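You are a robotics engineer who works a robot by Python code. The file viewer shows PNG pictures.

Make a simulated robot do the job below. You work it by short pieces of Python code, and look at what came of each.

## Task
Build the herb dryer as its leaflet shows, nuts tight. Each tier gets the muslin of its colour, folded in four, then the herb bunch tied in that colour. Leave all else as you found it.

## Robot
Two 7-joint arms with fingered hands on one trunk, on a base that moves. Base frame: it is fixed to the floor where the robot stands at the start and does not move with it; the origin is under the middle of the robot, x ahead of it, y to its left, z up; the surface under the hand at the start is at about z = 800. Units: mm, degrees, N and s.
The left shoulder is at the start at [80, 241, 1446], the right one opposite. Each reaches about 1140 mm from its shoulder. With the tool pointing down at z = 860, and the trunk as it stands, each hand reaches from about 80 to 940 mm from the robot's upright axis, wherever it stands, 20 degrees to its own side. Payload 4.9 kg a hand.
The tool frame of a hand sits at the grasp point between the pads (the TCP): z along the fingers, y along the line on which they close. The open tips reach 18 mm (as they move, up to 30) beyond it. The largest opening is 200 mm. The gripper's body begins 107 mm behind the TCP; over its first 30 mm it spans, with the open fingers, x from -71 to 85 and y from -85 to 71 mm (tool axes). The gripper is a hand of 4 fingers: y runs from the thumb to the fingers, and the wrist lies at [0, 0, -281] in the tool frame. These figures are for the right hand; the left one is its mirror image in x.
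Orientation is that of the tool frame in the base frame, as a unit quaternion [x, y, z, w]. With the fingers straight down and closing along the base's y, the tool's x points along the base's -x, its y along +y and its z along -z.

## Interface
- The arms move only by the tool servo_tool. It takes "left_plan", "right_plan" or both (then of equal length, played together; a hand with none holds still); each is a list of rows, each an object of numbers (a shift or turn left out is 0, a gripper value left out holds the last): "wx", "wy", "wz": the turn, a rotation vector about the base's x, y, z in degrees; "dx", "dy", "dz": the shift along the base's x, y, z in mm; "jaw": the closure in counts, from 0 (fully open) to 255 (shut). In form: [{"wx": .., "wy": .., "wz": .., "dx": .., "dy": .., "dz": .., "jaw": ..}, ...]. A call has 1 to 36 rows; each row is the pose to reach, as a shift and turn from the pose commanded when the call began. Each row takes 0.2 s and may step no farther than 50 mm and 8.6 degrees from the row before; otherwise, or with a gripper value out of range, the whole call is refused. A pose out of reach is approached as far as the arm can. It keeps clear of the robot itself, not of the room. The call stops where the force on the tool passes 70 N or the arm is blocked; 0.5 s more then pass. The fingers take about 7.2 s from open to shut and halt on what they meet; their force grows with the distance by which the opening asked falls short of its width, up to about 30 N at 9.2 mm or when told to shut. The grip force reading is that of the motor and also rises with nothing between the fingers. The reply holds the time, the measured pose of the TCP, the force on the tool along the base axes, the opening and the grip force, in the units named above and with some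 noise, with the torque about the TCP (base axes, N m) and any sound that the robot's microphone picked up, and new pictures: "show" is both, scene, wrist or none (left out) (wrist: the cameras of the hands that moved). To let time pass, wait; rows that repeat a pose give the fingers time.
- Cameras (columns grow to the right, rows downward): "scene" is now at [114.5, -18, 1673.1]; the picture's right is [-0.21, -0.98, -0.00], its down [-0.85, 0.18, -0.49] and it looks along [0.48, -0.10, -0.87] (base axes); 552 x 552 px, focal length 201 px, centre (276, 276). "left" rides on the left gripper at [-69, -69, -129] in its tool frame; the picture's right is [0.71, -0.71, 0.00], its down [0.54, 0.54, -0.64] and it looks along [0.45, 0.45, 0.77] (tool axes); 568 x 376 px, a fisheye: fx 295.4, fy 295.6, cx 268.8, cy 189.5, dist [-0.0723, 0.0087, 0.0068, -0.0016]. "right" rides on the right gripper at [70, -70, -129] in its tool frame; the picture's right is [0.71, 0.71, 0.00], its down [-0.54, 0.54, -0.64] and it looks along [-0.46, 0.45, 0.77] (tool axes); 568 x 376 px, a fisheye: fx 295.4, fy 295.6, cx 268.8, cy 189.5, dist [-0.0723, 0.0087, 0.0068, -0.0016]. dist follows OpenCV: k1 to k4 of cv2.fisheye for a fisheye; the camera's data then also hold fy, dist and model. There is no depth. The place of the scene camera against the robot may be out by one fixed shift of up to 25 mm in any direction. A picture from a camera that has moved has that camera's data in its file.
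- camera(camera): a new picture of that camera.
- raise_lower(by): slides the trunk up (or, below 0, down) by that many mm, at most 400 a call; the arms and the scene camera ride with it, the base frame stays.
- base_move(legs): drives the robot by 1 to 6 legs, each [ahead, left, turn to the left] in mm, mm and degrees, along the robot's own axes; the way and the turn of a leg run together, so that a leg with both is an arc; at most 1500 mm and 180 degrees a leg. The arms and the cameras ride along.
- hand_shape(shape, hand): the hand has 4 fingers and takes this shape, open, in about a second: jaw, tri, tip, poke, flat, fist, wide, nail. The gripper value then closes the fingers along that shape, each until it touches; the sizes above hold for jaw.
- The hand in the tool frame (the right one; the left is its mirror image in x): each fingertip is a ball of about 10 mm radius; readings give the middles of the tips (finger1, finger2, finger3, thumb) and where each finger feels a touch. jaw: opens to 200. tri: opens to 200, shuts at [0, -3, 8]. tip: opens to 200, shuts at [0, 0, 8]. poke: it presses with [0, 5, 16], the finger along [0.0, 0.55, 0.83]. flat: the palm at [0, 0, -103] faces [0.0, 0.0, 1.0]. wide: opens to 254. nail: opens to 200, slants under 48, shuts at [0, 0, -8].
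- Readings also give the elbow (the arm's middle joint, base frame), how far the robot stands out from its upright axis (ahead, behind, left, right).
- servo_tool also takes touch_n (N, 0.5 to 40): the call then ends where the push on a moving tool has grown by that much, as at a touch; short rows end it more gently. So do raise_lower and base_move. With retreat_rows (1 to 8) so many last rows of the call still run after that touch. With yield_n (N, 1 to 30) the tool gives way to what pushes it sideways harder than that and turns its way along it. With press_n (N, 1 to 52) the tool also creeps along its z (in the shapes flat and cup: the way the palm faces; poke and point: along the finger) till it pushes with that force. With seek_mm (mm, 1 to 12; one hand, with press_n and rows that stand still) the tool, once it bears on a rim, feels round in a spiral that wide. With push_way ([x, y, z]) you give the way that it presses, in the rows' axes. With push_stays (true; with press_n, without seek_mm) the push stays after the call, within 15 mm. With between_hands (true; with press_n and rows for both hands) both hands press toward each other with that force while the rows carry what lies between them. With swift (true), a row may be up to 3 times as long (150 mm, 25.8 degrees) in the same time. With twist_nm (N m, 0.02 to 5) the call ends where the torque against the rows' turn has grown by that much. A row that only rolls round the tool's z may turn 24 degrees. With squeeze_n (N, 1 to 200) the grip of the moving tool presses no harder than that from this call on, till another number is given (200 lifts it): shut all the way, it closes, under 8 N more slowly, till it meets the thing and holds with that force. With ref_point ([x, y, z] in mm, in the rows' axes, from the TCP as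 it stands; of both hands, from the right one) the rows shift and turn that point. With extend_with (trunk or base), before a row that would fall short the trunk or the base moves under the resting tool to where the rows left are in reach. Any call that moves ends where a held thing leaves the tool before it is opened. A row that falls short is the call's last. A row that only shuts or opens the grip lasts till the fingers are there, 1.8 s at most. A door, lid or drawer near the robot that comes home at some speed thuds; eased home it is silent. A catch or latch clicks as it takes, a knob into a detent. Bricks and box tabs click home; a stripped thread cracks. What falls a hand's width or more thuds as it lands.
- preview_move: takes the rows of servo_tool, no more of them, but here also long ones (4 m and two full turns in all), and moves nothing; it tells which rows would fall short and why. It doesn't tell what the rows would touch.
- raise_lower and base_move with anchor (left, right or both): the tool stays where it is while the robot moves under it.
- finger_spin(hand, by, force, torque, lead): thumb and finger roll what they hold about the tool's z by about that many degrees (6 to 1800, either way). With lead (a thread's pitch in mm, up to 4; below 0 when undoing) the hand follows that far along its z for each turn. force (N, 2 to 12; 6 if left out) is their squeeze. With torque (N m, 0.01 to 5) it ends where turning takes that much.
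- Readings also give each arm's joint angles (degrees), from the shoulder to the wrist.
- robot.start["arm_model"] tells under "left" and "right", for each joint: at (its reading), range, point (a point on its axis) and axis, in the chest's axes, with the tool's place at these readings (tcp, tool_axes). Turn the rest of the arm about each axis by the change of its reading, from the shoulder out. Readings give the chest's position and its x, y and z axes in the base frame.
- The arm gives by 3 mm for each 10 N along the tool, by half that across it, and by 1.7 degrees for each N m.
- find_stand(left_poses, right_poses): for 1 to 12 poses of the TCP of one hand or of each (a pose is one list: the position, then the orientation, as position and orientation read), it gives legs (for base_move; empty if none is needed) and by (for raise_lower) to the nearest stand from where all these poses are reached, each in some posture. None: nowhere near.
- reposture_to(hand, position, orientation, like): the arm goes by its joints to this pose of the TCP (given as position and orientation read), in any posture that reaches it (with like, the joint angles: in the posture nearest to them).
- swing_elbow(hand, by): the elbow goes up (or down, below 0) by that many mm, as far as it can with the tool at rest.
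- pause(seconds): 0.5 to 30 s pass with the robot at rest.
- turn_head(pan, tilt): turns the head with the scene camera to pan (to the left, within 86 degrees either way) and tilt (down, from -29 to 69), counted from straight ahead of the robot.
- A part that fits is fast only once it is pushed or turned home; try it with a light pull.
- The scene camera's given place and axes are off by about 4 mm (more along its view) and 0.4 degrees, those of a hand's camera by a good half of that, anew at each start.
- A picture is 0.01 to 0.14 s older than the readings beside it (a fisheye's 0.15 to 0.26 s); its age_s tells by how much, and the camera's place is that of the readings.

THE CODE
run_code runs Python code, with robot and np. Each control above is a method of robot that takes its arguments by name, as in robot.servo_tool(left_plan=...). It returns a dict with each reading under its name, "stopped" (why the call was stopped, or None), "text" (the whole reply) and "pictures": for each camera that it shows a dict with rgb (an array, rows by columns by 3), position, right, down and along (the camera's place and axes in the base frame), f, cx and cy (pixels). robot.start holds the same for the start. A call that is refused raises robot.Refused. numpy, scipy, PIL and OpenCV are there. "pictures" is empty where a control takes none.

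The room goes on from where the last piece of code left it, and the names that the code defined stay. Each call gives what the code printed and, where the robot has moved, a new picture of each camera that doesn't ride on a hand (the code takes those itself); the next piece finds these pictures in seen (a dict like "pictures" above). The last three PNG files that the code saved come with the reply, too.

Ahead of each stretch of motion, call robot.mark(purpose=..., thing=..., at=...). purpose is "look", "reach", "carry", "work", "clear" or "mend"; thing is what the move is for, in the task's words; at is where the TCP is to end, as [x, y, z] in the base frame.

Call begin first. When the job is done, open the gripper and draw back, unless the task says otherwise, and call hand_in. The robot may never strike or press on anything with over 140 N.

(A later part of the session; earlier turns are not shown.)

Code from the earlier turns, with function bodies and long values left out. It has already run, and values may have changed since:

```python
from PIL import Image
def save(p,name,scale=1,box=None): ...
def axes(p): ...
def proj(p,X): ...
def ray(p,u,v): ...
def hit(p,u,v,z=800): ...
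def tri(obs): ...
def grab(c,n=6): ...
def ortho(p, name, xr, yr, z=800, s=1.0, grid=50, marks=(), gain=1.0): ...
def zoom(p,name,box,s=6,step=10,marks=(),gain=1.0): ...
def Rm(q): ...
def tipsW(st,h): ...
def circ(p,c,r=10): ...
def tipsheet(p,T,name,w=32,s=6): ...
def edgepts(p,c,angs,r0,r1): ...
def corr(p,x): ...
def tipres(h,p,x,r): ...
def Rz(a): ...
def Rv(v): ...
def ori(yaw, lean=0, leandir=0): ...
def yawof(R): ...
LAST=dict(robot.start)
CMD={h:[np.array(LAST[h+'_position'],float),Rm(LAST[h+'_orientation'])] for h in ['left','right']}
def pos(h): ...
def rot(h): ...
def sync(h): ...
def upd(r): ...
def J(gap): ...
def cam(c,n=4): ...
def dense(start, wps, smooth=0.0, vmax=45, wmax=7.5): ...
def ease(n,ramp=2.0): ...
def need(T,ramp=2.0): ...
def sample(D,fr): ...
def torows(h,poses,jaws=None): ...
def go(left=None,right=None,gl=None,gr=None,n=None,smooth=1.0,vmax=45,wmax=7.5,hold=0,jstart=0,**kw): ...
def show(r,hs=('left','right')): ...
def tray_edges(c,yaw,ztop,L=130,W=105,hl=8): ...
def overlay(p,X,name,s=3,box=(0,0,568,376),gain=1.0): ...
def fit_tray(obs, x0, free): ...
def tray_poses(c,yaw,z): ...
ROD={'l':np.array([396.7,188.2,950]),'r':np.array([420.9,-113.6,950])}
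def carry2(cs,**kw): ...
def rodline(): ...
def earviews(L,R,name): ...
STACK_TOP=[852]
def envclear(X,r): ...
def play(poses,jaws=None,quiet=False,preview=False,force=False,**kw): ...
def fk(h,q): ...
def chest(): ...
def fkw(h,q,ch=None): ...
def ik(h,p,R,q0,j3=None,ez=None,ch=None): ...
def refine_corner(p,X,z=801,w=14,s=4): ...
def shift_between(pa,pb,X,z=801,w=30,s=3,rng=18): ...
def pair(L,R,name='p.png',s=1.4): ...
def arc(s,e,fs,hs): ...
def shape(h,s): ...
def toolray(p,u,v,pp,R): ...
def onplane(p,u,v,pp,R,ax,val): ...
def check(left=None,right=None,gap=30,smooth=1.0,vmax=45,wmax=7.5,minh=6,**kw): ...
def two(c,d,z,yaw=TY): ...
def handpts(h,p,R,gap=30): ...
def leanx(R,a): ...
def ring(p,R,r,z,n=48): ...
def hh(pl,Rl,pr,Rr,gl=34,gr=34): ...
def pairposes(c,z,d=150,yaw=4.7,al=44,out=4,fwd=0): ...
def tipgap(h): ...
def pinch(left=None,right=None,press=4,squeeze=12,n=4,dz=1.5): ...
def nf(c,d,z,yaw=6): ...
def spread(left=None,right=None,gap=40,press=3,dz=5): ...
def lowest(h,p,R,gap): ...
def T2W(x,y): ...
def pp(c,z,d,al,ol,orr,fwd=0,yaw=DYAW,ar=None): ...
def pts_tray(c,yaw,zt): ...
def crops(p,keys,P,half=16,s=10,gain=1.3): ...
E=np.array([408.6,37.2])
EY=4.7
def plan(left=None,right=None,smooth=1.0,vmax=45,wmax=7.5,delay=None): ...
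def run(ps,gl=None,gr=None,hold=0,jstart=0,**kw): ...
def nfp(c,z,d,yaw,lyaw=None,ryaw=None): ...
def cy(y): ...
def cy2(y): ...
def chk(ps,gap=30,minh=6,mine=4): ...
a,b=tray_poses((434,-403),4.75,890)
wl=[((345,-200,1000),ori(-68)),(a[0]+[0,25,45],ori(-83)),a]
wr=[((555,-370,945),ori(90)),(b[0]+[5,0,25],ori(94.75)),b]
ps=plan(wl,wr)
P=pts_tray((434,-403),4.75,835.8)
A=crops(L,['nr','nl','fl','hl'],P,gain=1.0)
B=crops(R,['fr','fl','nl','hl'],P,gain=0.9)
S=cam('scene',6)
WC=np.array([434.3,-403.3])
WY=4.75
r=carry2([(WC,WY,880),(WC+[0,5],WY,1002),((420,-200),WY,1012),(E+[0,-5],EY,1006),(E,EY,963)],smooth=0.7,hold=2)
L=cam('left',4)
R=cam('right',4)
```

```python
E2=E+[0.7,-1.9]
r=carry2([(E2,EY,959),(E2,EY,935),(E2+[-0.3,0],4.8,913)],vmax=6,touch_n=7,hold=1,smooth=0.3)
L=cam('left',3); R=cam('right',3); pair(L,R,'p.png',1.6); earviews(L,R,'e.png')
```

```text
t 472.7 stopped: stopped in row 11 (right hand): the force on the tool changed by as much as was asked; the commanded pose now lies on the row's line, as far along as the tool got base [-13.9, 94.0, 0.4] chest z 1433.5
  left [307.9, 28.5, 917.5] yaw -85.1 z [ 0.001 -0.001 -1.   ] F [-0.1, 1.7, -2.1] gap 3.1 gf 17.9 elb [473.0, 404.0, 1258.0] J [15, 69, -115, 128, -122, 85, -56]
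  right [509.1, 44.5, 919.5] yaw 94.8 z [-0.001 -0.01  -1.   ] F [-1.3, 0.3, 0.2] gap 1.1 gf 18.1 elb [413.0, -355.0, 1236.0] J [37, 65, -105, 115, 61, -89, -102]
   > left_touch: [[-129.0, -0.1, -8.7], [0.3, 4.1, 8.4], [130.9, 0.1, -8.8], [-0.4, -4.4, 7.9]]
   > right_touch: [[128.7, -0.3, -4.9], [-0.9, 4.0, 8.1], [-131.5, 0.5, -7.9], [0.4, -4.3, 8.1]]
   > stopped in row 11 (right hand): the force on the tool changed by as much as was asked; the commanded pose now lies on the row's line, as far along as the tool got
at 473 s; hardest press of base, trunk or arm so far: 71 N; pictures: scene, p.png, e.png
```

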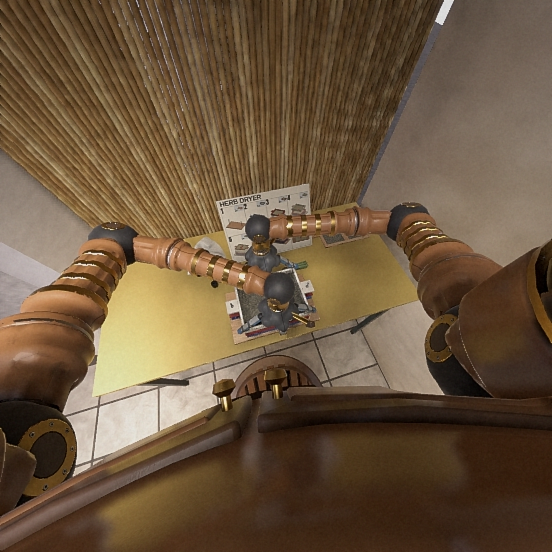

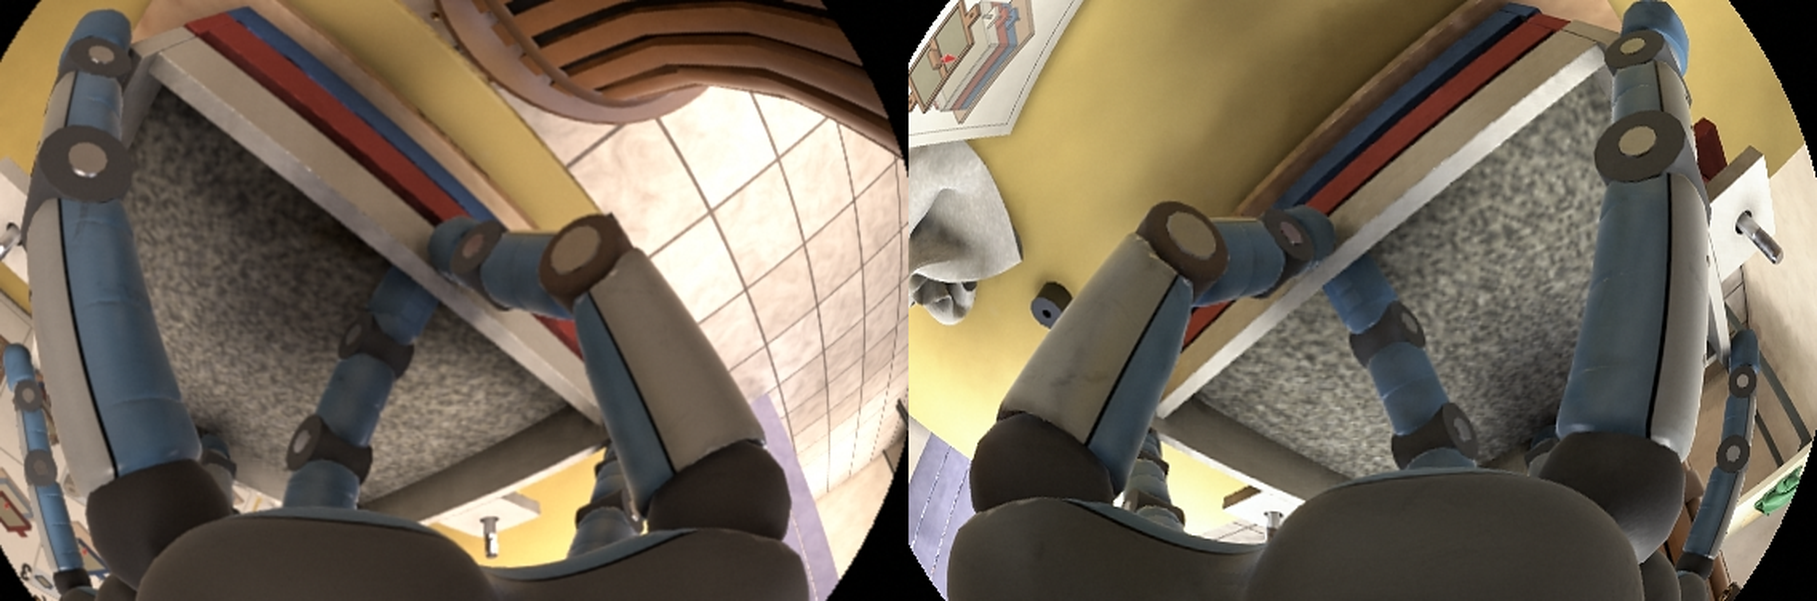

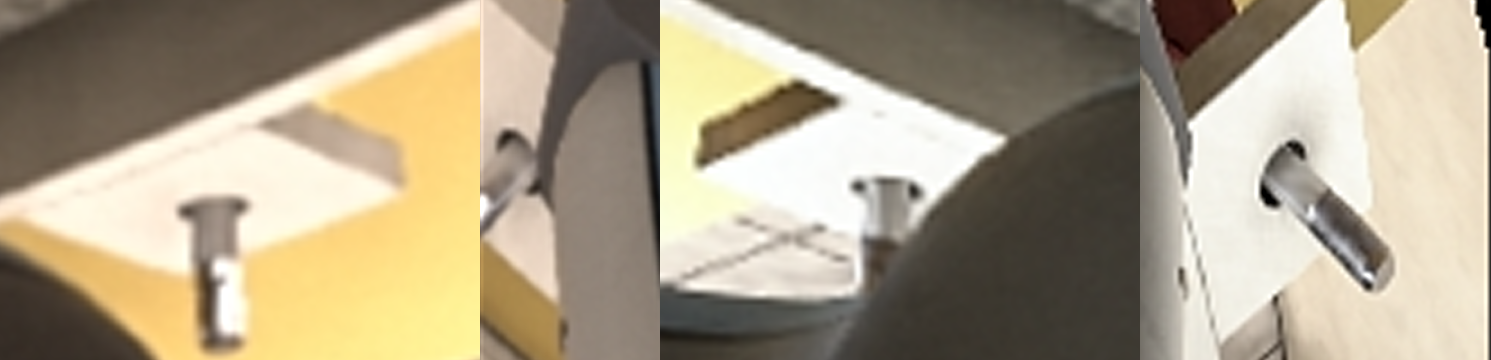

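```python
STACK_TOP[0]=924
robot.mark(purpose='clear',thing='white tier',at=[408,37,990])
r=go(left=[(CMD['left'][0],None)],right=[(CMD['right'][0],None)],gl=30,gr=30,n=3,quiet=True)
robot.mark(purpose='reach',thing='white muslin',at=[690,290,1020])
a,b=tray_poses(E2,EY,955)
wl=[a,((305,45,995),ori(-85)),((335,200,1000),ori(-65)),((480,290,960),ori(-25))]
wr=[b,((515,40,995),ori(94)),((560,-20,995),ori(90))]
ps=plan(wl,wr); chk(ps)
r=run(ps,gl=33,gr=34,jstart=3,quiet=True)
r=upd(robot.raise_lower(by=120)); sync('left'); sync('right')
r=upd(robot.base_move(legs=[[-82,298,0]])); show(r); sync('left'); sync('right')
ps=plan(None,[((600,285,1075),ori(62)),((685,285,1025),ori(45))]); chk(ps,gap=34)
r=run(ps,hold=1)
R=cam('right',8); save(R,'r.png',2)
ortho(R,'o2.png',(560,900),(170,460),810,3,20,gain=0.9)
zoom(R,'z1.png',(110,0,400,190),5,20,gain=0.9)
```

```text
13 rows, clearance {'hands': (27, 10.0), 'Lrodl': (31, 9.3), 'Ltier': (7, 0.0), 'Rtier': (7, 0.0)}
t 483.5 stopped: None base [-95.6, 388.1, -0.4] chest z 1553.3
  left [400.7, 581.0, 1079.0] yaw -25.4 z [-0.002  0.002 -1.   ] F [-0.8, 1.9, -0.3] gap 32.5 gf 0.1 elb [256.0, 968.0, 1429.0] J [57, 76, -111, 128, -114, 83, -40]
  right [478.2, 272.3, 1113.6] yaw 89.7 z [ 0.001  0.004 -1.   ] F [0.8, -0.7, -1.5] gap 34.6 gf 0.1 elb [315.0, -111.0, 1399.0] J [44, 70, -98, 116, 69, -92, -106]
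8 rows, clearance {'hands': (80, 0.0)}
t 486.3 stopped: None base [-95.8, 388.6, -0.4] chest z 1553.0
  right [684.0, 287.5, 1025.6] yaw 45.0 z [ 0.001 -0.008 -1.   ] F [1.0, -0.3, -1.9] gap 34.6 gf 0.0 elb [371.0, 16.0, 1371.0] J [25, 66, -88, 71, 66, -84, -88]
at 486 s; hardest press of base, trunk or arm so far: 71 N; pictures: scene, r.png, o2.png, z1.png
```

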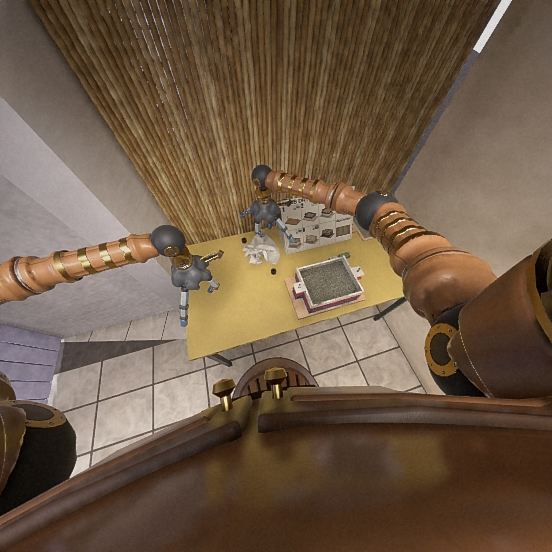

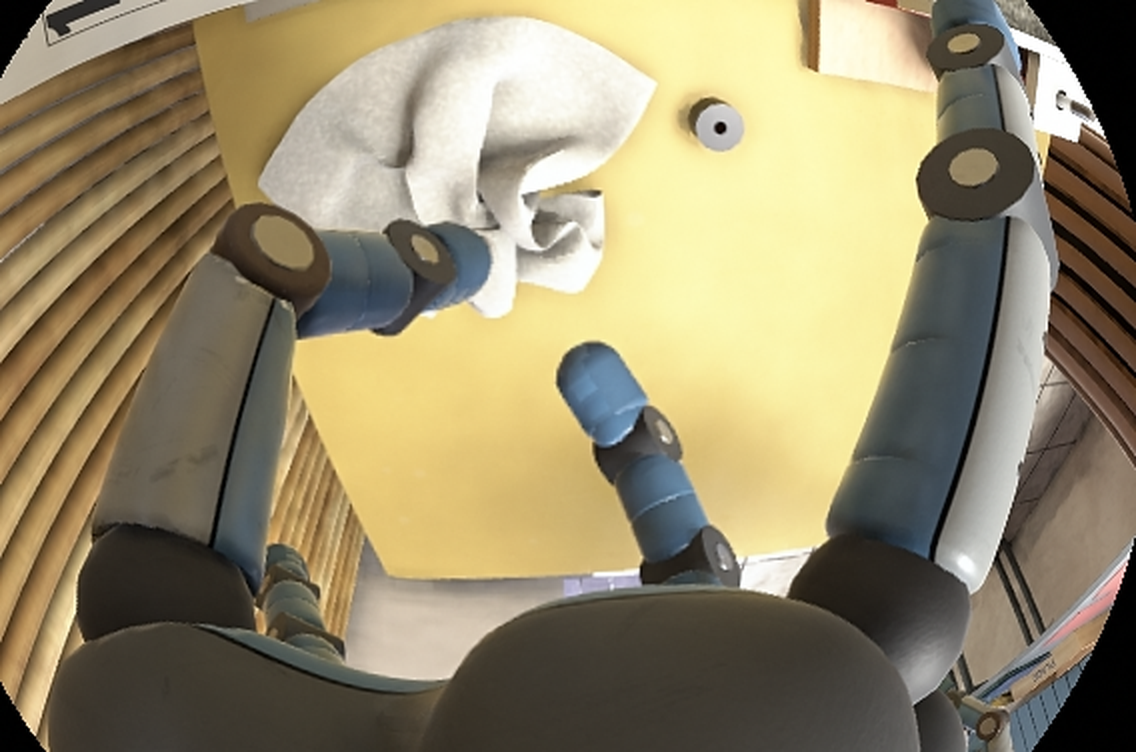

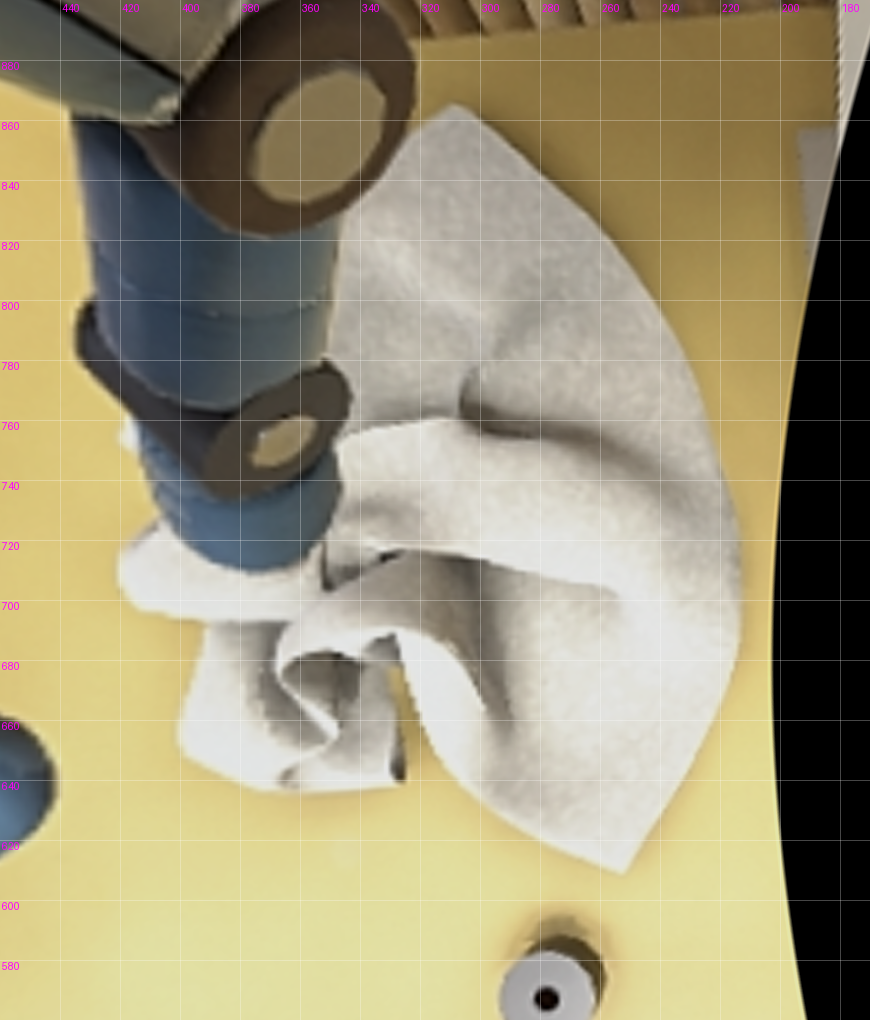

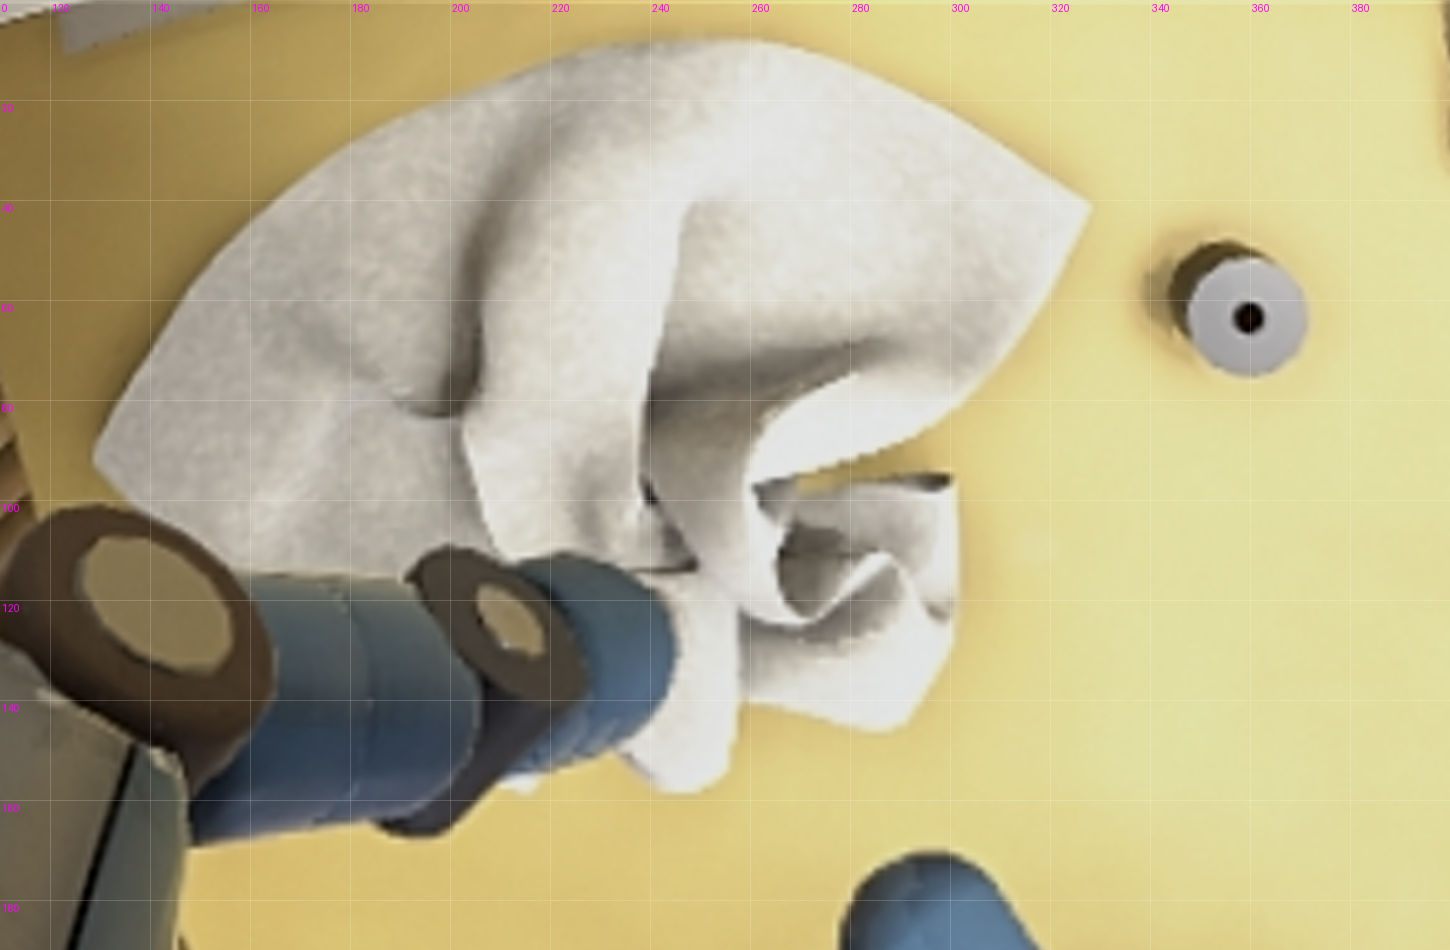

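```python
robot.mark(purpose='reach',thing='white muslin',at=[647,249,825])
wr=[((660,262,920),ori(58)),((647,250,858),ori(63))]
wl=[((380,720,1050),ori(30)),((370,850,1010),ori(100))]
ps=plan(wl,wr); chk(ps,gap=34)
r=run(ps,hold=1)
R=cam('right',6); save(R,'r.png',2)
ortho(R,'o2.png',(580,740),(180,340),802,5,10,gain=0.9,marks=[tuple(t) for t in tipsW(LAST,'right')[[1,3]]])
print(tipsW(LAST,'right').round(1))
```

```text
19 rows, clearance {'hands': (200, 0.0), 'Rleaf': (37, 19.0), 'Rtable': (39, 6.0)}
t 491.0 stopped: None base [-95.8, 388.6, -0.4] chest z 1553.0
  left [368.8, 852.9, 1009.6] yaw 99.9 z [-0.     0.003 -1.   ] F [-1.7, 1.6, -0.2] gap 32.5 gf 0.0 elb [-15.0, 1016.0, 1320.0] J [96, 60, -109, 119, -125, 90, 38]
  right [645.6, 252.6, 858.7] yaw 63.2 z [ 0.  0. -1.] F [1.6, 0.3, -1.5] gap 34.6 gf 0.0 elb [333.0, 24.1, 1302.0] J [26, 56, -96, 61, 62, -70, -111]
[[580.2 123.  872.6]
 [621.2 264.7 850.8]
 [711.6 382.5 871.7]
 [669.5 240.4 850.7]]
at 491 s; hardest press of base, trunk or arm so far: 71 N; pictures: scene, r.png, o2.png
```

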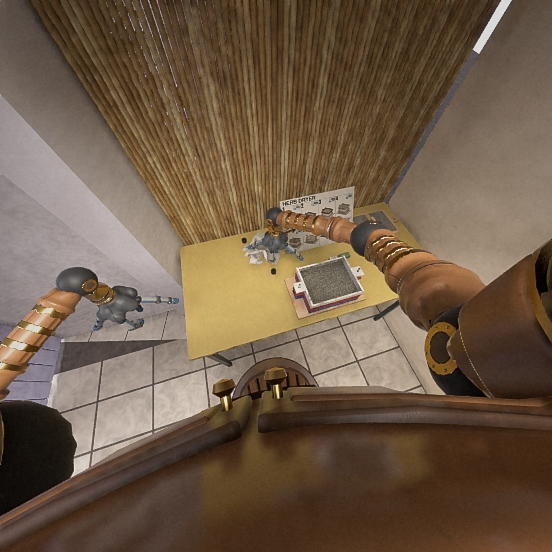

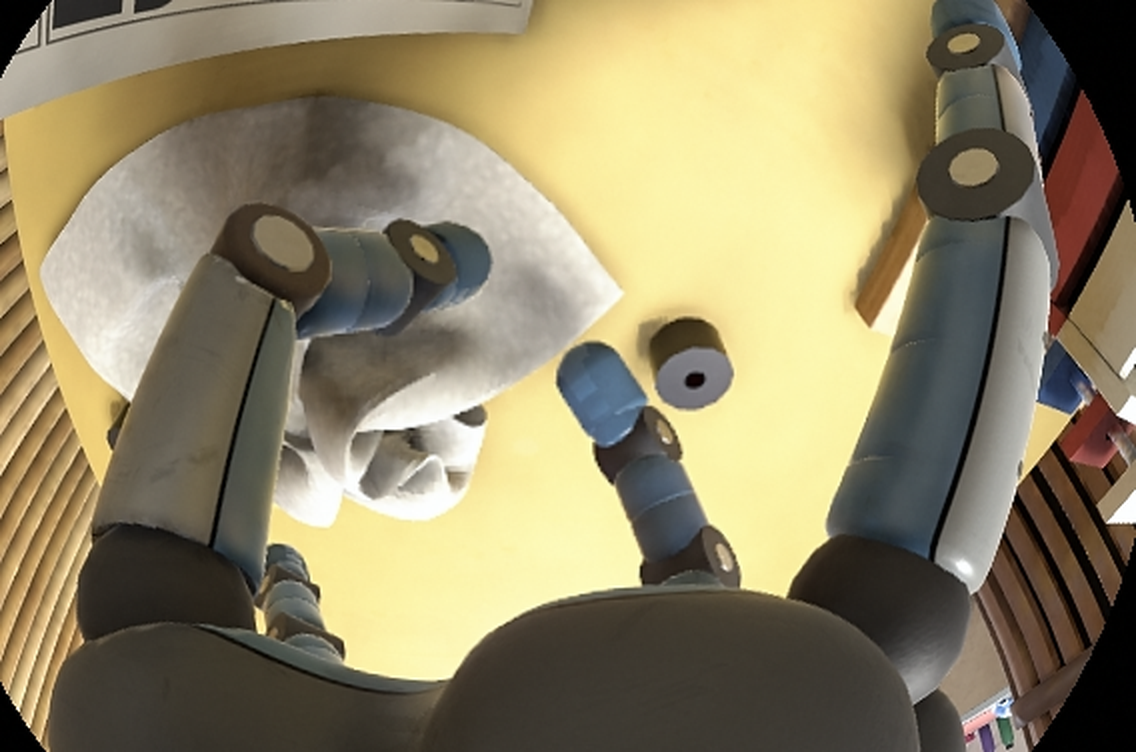

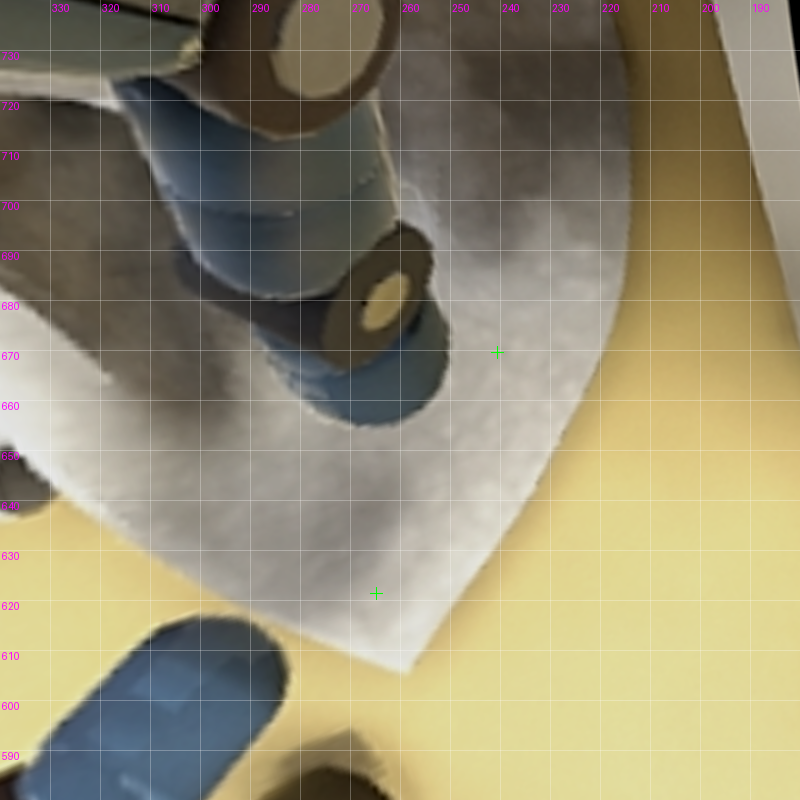

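```python
R=cam('right',12)
a=np.array(zoom(R,None,(200,40,330,220),6,0,gain=0.85)).astype(float)
Image.fromarray(np.clip((a-90)*1.9,0,255).astype(np.uint8)).save('z1.png')
S=cam('scene',12); zoom(S,'z2.png',(232,222,292,282),14,0,gain=0.9)
```

```text
at 491 s; hardest press of base, trunk or arm so far: 71 N; pictures: z1.png, z2.png
```

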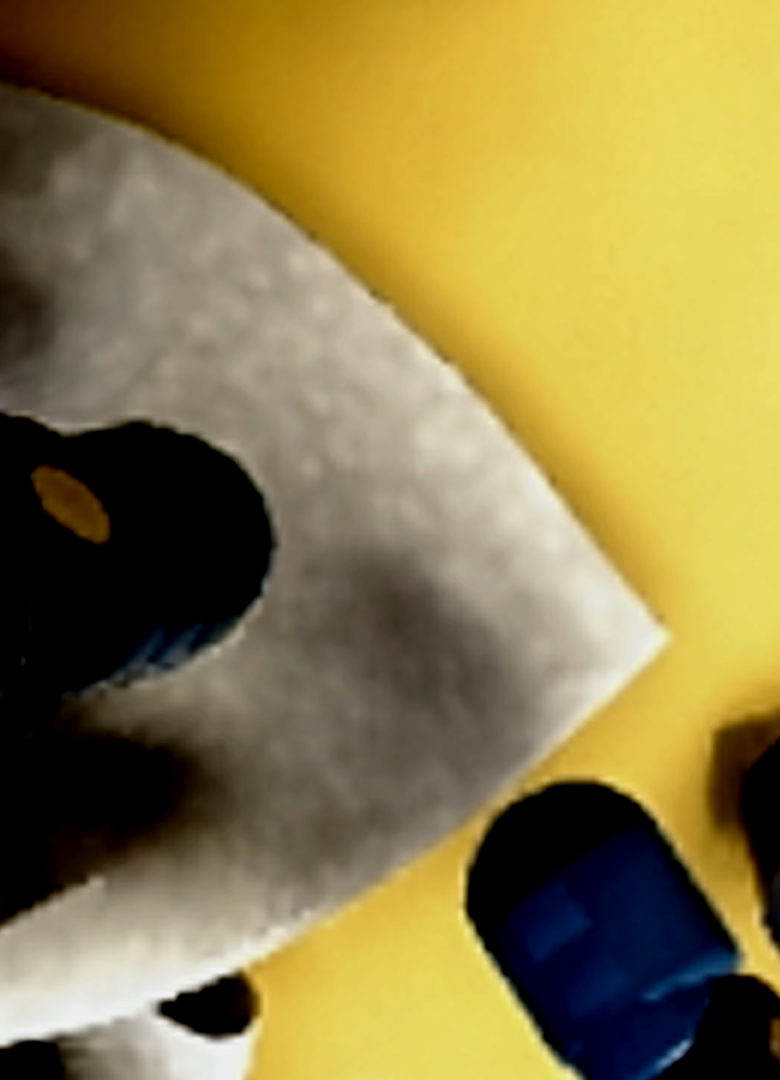

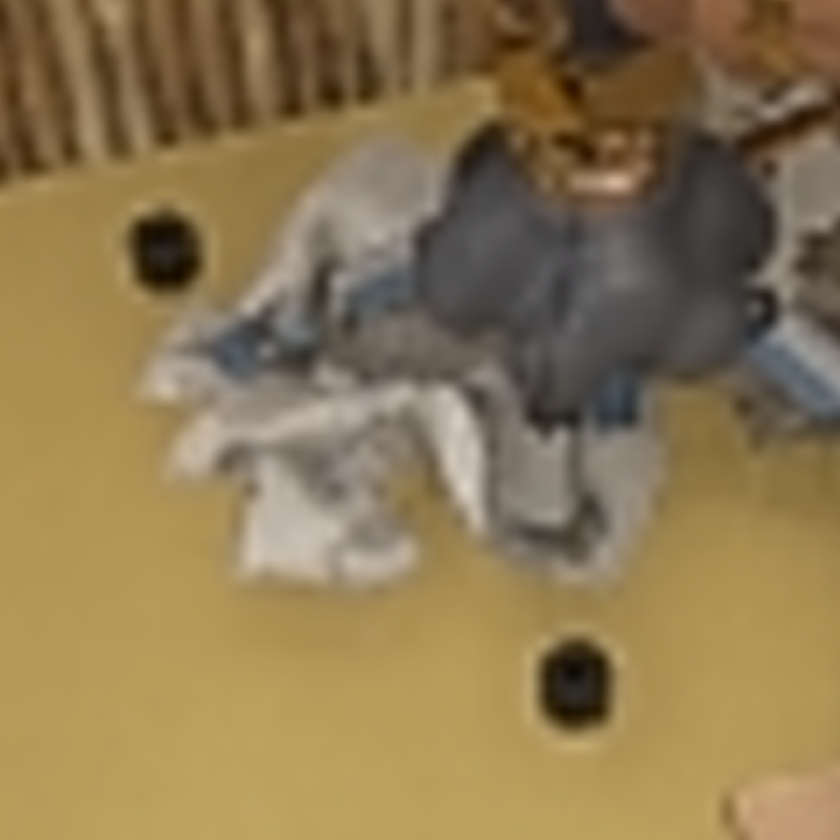

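```python
robot.mark(purpose='work',thing='white muslin',at=[648,249,821])
d=np.array([648,249.5])-pos('right')[:2]; c=CMD['right'][0][:2]+d
ps=plan(None,[((*c,842),ori(61)),((*c,826),ori(61))],smooth=0.5,vmax=20); chk(ps,gap=34)
r=run(ps,quiet=True); print(pos('right'))
r=pinch(right=[0,0,0],press=4.5,dz=2)
print(tipsW(LAST,'right').round(1))
R=cam('right',4); save(R,'r.png',2)
```

```text
2 rows, clearance {'hands': (440, 0.0), 'Rleaf': (26, 2.0), 'Rtable': (7, 2.0)}
[648.4 249.2 826.7]
pressed [(819.4, 4.8)]
t 496.0 stopped: None base [-95.8, 388.6, -0.4] chest z 1553.0
  right [648.9, 249.8, 820.2] yaw 60.9 z [-0.001  0.002 -1.   ] F [2.1, -0.6, 3.4] gap 0.0 gf 11.8 elb [330.0, 50.0, 1287.0] J [22, 54, -94, 53, 62, -66, -113]
tip gaps [('right', 19.8, 7.6)]
[[592.3 148.6 813.9]
 [639.4 255.2 812.6]
 [705.6 351.1 815.2]
 [656.6 245.4 812.3]]
at 496 s; hardest press of base, trunk or arm so far: 71 N; pictures: scene, r.png
```

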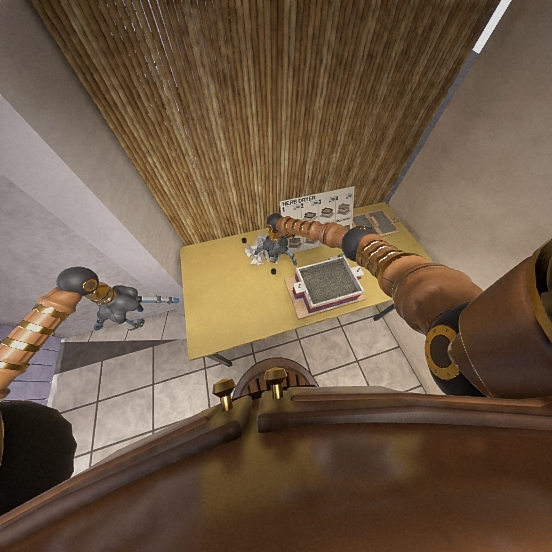

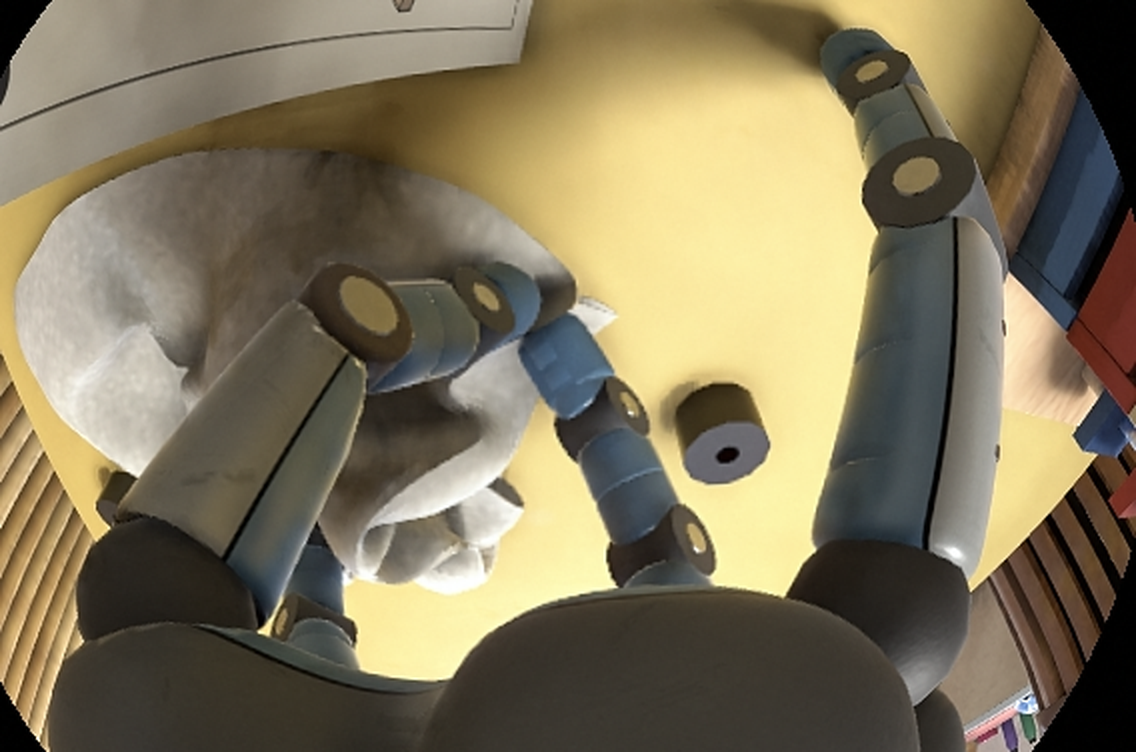

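```python
import inspect
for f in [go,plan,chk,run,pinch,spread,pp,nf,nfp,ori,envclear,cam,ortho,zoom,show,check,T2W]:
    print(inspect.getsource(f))
print(pos('left'),pos('right'))
ps=cam('scene','s'); pr=cam('right','r')
```

```text
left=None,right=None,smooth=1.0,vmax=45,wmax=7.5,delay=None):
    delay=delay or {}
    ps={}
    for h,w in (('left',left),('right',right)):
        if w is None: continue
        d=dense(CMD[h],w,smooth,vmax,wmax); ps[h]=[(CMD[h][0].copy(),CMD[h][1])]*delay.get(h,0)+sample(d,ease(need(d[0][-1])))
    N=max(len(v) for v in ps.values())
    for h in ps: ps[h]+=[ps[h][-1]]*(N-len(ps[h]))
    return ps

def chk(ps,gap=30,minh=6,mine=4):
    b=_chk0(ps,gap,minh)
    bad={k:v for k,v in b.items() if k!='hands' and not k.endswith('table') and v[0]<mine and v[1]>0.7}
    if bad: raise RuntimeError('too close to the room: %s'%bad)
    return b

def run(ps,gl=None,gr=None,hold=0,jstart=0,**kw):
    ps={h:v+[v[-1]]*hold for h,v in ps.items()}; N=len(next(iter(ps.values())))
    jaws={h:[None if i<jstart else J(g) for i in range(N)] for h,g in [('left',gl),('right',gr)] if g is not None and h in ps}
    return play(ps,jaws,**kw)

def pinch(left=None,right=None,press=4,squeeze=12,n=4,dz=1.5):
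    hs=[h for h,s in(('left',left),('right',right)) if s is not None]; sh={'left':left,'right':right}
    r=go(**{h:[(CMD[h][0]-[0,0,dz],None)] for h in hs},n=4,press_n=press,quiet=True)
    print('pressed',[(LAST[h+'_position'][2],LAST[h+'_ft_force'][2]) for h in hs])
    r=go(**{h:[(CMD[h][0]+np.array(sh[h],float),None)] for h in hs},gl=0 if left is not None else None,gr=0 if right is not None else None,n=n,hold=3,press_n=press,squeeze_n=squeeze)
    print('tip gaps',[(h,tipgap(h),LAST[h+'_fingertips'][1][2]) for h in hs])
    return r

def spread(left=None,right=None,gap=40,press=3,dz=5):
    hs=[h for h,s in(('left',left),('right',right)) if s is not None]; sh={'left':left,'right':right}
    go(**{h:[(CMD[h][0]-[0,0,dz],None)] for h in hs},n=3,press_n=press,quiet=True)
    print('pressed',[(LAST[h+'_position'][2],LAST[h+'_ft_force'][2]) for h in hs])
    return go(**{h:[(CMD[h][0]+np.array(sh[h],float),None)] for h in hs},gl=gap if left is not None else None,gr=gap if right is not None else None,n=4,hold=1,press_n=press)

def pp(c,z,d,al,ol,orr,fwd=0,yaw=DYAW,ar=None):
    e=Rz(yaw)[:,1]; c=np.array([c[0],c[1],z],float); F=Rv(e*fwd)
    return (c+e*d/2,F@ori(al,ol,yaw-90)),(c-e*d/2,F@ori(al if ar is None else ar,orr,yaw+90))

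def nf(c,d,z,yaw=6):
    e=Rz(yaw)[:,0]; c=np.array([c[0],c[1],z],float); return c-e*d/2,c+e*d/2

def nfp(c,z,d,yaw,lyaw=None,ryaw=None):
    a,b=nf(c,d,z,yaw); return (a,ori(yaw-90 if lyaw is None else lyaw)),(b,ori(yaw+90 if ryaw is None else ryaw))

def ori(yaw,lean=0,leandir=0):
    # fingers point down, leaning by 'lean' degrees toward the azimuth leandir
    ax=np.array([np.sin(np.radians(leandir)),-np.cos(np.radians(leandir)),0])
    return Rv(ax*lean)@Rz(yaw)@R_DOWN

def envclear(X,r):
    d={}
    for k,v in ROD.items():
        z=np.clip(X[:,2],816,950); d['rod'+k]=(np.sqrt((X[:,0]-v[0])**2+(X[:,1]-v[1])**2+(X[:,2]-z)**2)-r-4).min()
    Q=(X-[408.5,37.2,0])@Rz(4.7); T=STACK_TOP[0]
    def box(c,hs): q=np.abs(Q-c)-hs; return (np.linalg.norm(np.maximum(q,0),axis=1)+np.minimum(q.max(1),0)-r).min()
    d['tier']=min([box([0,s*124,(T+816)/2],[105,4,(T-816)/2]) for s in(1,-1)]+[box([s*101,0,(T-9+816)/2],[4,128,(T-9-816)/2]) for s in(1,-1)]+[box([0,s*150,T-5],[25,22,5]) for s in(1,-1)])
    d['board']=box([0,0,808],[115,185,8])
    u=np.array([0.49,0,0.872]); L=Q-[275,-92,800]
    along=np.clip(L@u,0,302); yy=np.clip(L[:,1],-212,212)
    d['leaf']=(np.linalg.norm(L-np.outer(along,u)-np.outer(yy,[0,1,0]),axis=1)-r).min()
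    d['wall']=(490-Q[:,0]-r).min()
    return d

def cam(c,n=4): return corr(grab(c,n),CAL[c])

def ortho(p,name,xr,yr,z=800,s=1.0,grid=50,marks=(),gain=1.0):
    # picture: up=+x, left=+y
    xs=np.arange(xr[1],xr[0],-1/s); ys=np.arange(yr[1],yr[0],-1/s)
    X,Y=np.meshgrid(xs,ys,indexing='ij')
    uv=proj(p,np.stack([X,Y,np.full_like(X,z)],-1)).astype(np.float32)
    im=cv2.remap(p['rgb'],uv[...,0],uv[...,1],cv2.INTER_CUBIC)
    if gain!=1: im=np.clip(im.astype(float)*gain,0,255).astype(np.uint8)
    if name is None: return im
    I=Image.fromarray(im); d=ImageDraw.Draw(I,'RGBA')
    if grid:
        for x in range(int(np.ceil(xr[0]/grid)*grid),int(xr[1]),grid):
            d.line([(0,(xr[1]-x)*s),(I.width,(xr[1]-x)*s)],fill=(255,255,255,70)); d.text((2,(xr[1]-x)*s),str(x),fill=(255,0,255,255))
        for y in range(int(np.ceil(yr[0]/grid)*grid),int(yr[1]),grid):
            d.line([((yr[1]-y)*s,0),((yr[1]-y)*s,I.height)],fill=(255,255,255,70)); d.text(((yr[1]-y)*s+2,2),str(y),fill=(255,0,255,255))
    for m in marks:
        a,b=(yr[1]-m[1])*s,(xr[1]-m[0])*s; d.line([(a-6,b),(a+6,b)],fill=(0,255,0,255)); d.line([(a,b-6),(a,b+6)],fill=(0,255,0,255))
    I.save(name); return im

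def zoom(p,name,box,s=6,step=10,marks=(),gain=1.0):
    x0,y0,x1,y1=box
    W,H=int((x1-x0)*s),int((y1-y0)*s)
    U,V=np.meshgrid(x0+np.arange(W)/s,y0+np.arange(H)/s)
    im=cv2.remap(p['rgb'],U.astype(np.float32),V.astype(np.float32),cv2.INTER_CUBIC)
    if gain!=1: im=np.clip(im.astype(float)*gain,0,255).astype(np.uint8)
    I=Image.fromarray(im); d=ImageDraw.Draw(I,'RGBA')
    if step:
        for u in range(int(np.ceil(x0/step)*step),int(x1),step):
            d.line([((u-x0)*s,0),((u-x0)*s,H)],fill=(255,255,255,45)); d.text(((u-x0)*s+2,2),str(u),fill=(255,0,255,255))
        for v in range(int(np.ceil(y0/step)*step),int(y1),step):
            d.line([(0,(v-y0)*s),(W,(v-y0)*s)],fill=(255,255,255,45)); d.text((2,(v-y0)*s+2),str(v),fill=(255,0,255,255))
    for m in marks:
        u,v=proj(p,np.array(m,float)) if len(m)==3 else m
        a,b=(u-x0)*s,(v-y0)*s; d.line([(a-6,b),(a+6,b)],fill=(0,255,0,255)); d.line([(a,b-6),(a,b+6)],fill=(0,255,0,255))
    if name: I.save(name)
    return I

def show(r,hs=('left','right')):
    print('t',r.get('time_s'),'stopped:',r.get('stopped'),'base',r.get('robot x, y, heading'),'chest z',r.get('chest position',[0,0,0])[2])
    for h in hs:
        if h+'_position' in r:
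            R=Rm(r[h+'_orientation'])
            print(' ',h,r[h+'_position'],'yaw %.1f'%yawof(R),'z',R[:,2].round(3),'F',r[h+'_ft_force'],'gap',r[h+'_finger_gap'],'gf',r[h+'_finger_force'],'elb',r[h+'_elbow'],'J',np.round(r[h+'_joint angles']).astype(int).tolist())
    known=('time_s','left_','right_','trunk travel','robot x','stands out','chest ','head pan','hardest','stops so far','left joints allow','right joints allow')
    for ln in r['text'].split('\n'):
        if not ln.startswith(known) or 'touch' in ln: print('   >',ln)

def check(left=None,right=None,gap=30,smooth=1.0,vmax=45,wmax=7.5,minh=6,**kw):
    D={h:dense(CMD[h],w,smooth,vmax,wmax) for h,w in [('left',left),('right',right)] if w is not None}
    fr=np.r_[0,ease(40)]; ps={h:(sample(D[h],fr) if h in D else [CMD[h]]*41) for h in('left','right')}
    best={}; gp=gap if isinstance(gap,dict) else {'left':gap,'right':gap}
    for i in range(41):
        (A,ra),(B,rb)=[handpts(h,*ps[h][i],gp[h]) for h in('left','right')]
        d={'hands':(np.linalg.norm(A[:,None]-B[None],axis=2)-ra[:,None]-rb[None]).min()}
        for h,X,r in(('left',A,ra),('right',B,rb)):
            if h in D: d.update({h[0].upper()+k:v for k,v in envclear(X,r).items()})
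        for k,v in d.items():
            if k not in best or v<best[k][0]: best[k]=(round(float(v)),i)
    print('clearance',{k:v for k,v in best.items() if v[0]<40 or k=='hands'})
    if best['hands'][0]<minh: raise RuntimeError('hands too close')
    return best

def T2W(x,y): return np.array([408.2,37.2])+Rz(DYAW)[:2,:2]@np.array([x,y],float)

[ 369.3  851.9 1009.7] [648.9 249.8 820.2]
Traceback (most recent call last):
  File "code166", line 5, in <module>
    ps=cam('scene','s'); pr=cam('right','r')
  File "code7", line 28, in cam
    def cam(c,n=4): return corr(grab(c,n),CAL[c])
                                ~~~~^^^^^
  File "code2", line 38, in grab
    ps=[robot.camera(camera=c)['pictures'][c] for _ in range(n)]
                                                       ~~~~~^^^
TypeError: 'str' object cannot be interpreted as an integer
at 496 s; hardest press of base, trunk or arm so far: 71 N; pictures: none, as the robot has not moved
```

```python
psn=cam('scene'); pr=cam('right'); pl=cam('left')
zoom(psn,'a.png',(0,0,552,552),s=2,step=0)
zoom(pr,'b.png',(0,0,568,376),s=2,step=0)
ortho(psn,'c.png',(250,900),(-100,760),z=803,s=1.3)
```

```text
at 496 s; hardest press of base, trunk or arm so far: 71 N; pictures: a.png, b.png, c.png
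```

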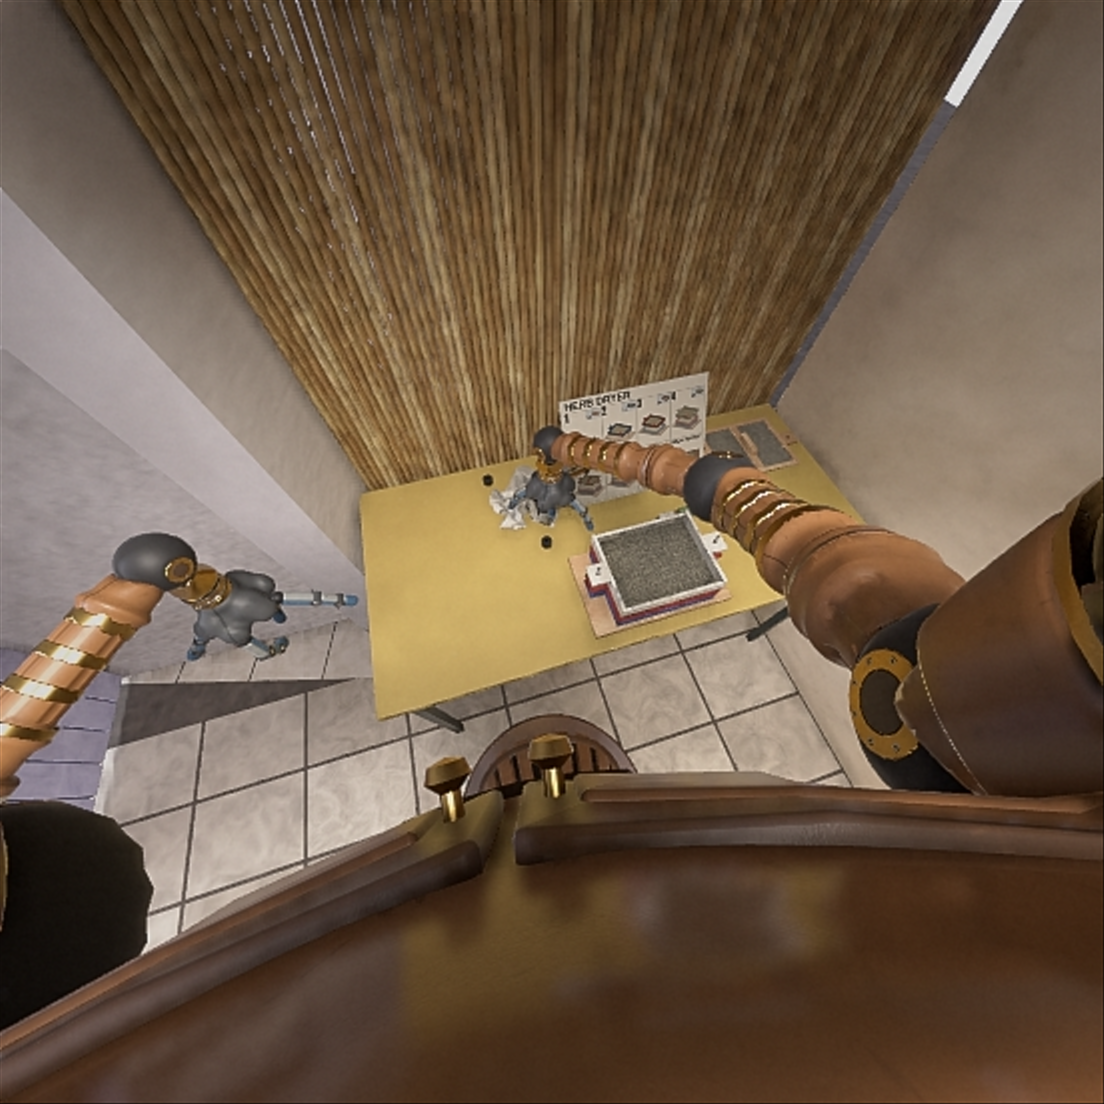

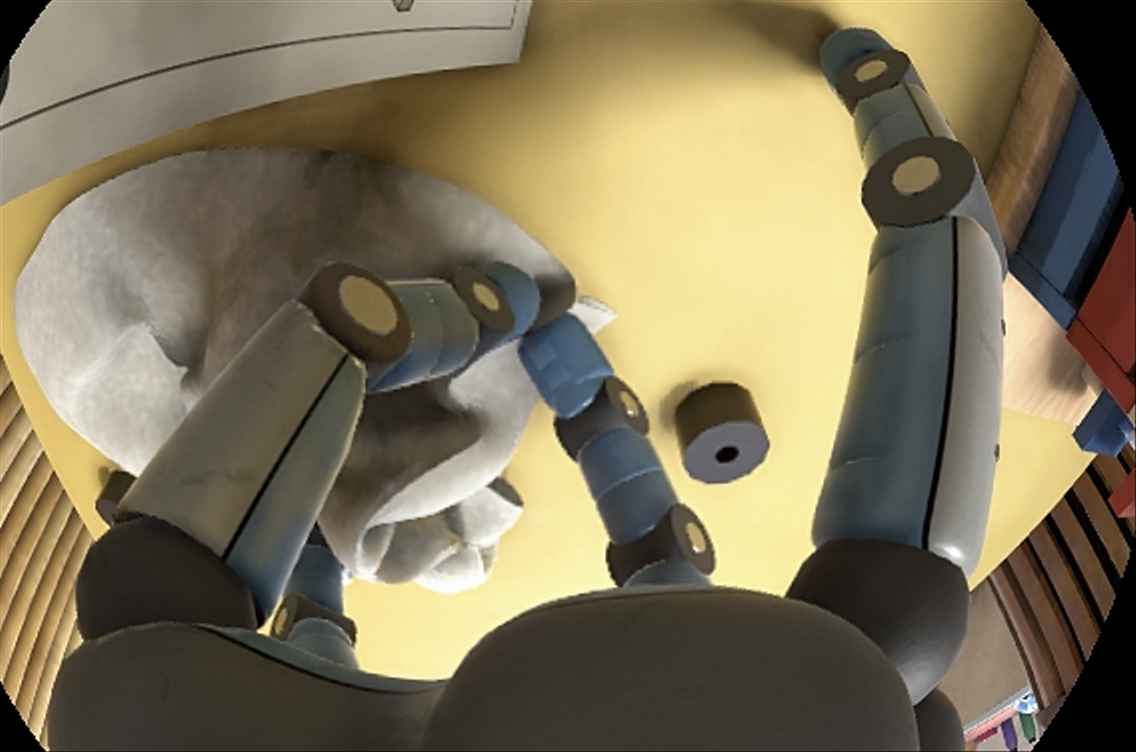

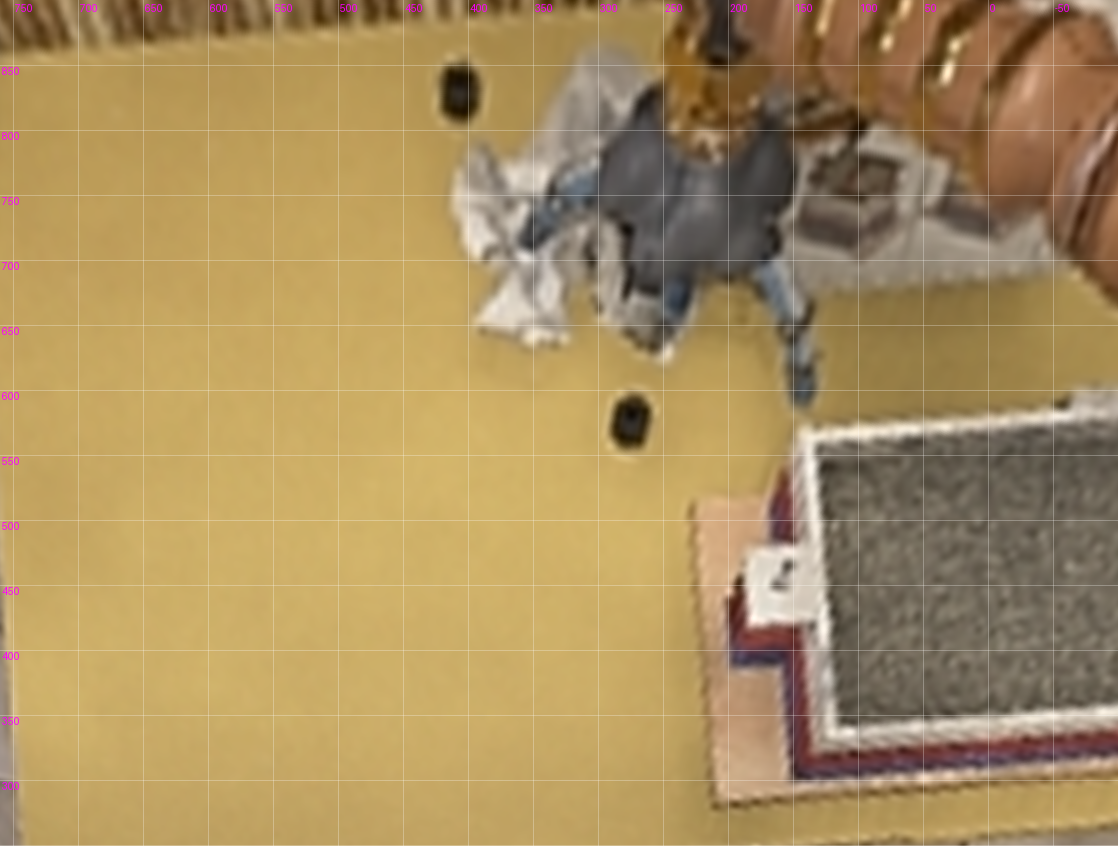

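```python
robot.mark(purpose='carry',thing='white muslin',at=[660,400,1300])
W=[(np.array([652,254,870.]),None),(np.array([675,295,1000.]),None),(np.array([690,330,1180.]),ori(70)),(np.array([680,360,1290.]),ori(75))]
print(go(right=W,preview=True))
ps=plan(None,W,smooth=1.0,vmax=32); chk(ps)
r=run(ps)
print(tipgap('right'))
pr=cam('right'); pl=cam('left'); psn=cam('scene')
pair(pl,pr); zoom(psn,'a.png',(130,130,380,380),s=4,step=0)
```

```text
every row is in reach
True
17 rows, clearance {'hands': (422, 9.0), 'Rleaf': (28, 0.0), 'Rtable': (2, 0.0)}
t 500.3 stopped: None base [-95.8, 388.6, -0.4] chest z 1553.1
  right [679.6, 359.4, 1287.4] yaw 75.2 z [ 0.003 -0.01  -1.   ] F [1.1, -0.4, -1.7] gap 0.0 gf 11.7 elb [416.0, 40.0, 1506.0] J [19, 83, -78, 78, 80, -100, -108]
18.9
at 501 s; hardest press of base, trunk or arm so far: 71 N; pictures: scene, p.png, a.png
```

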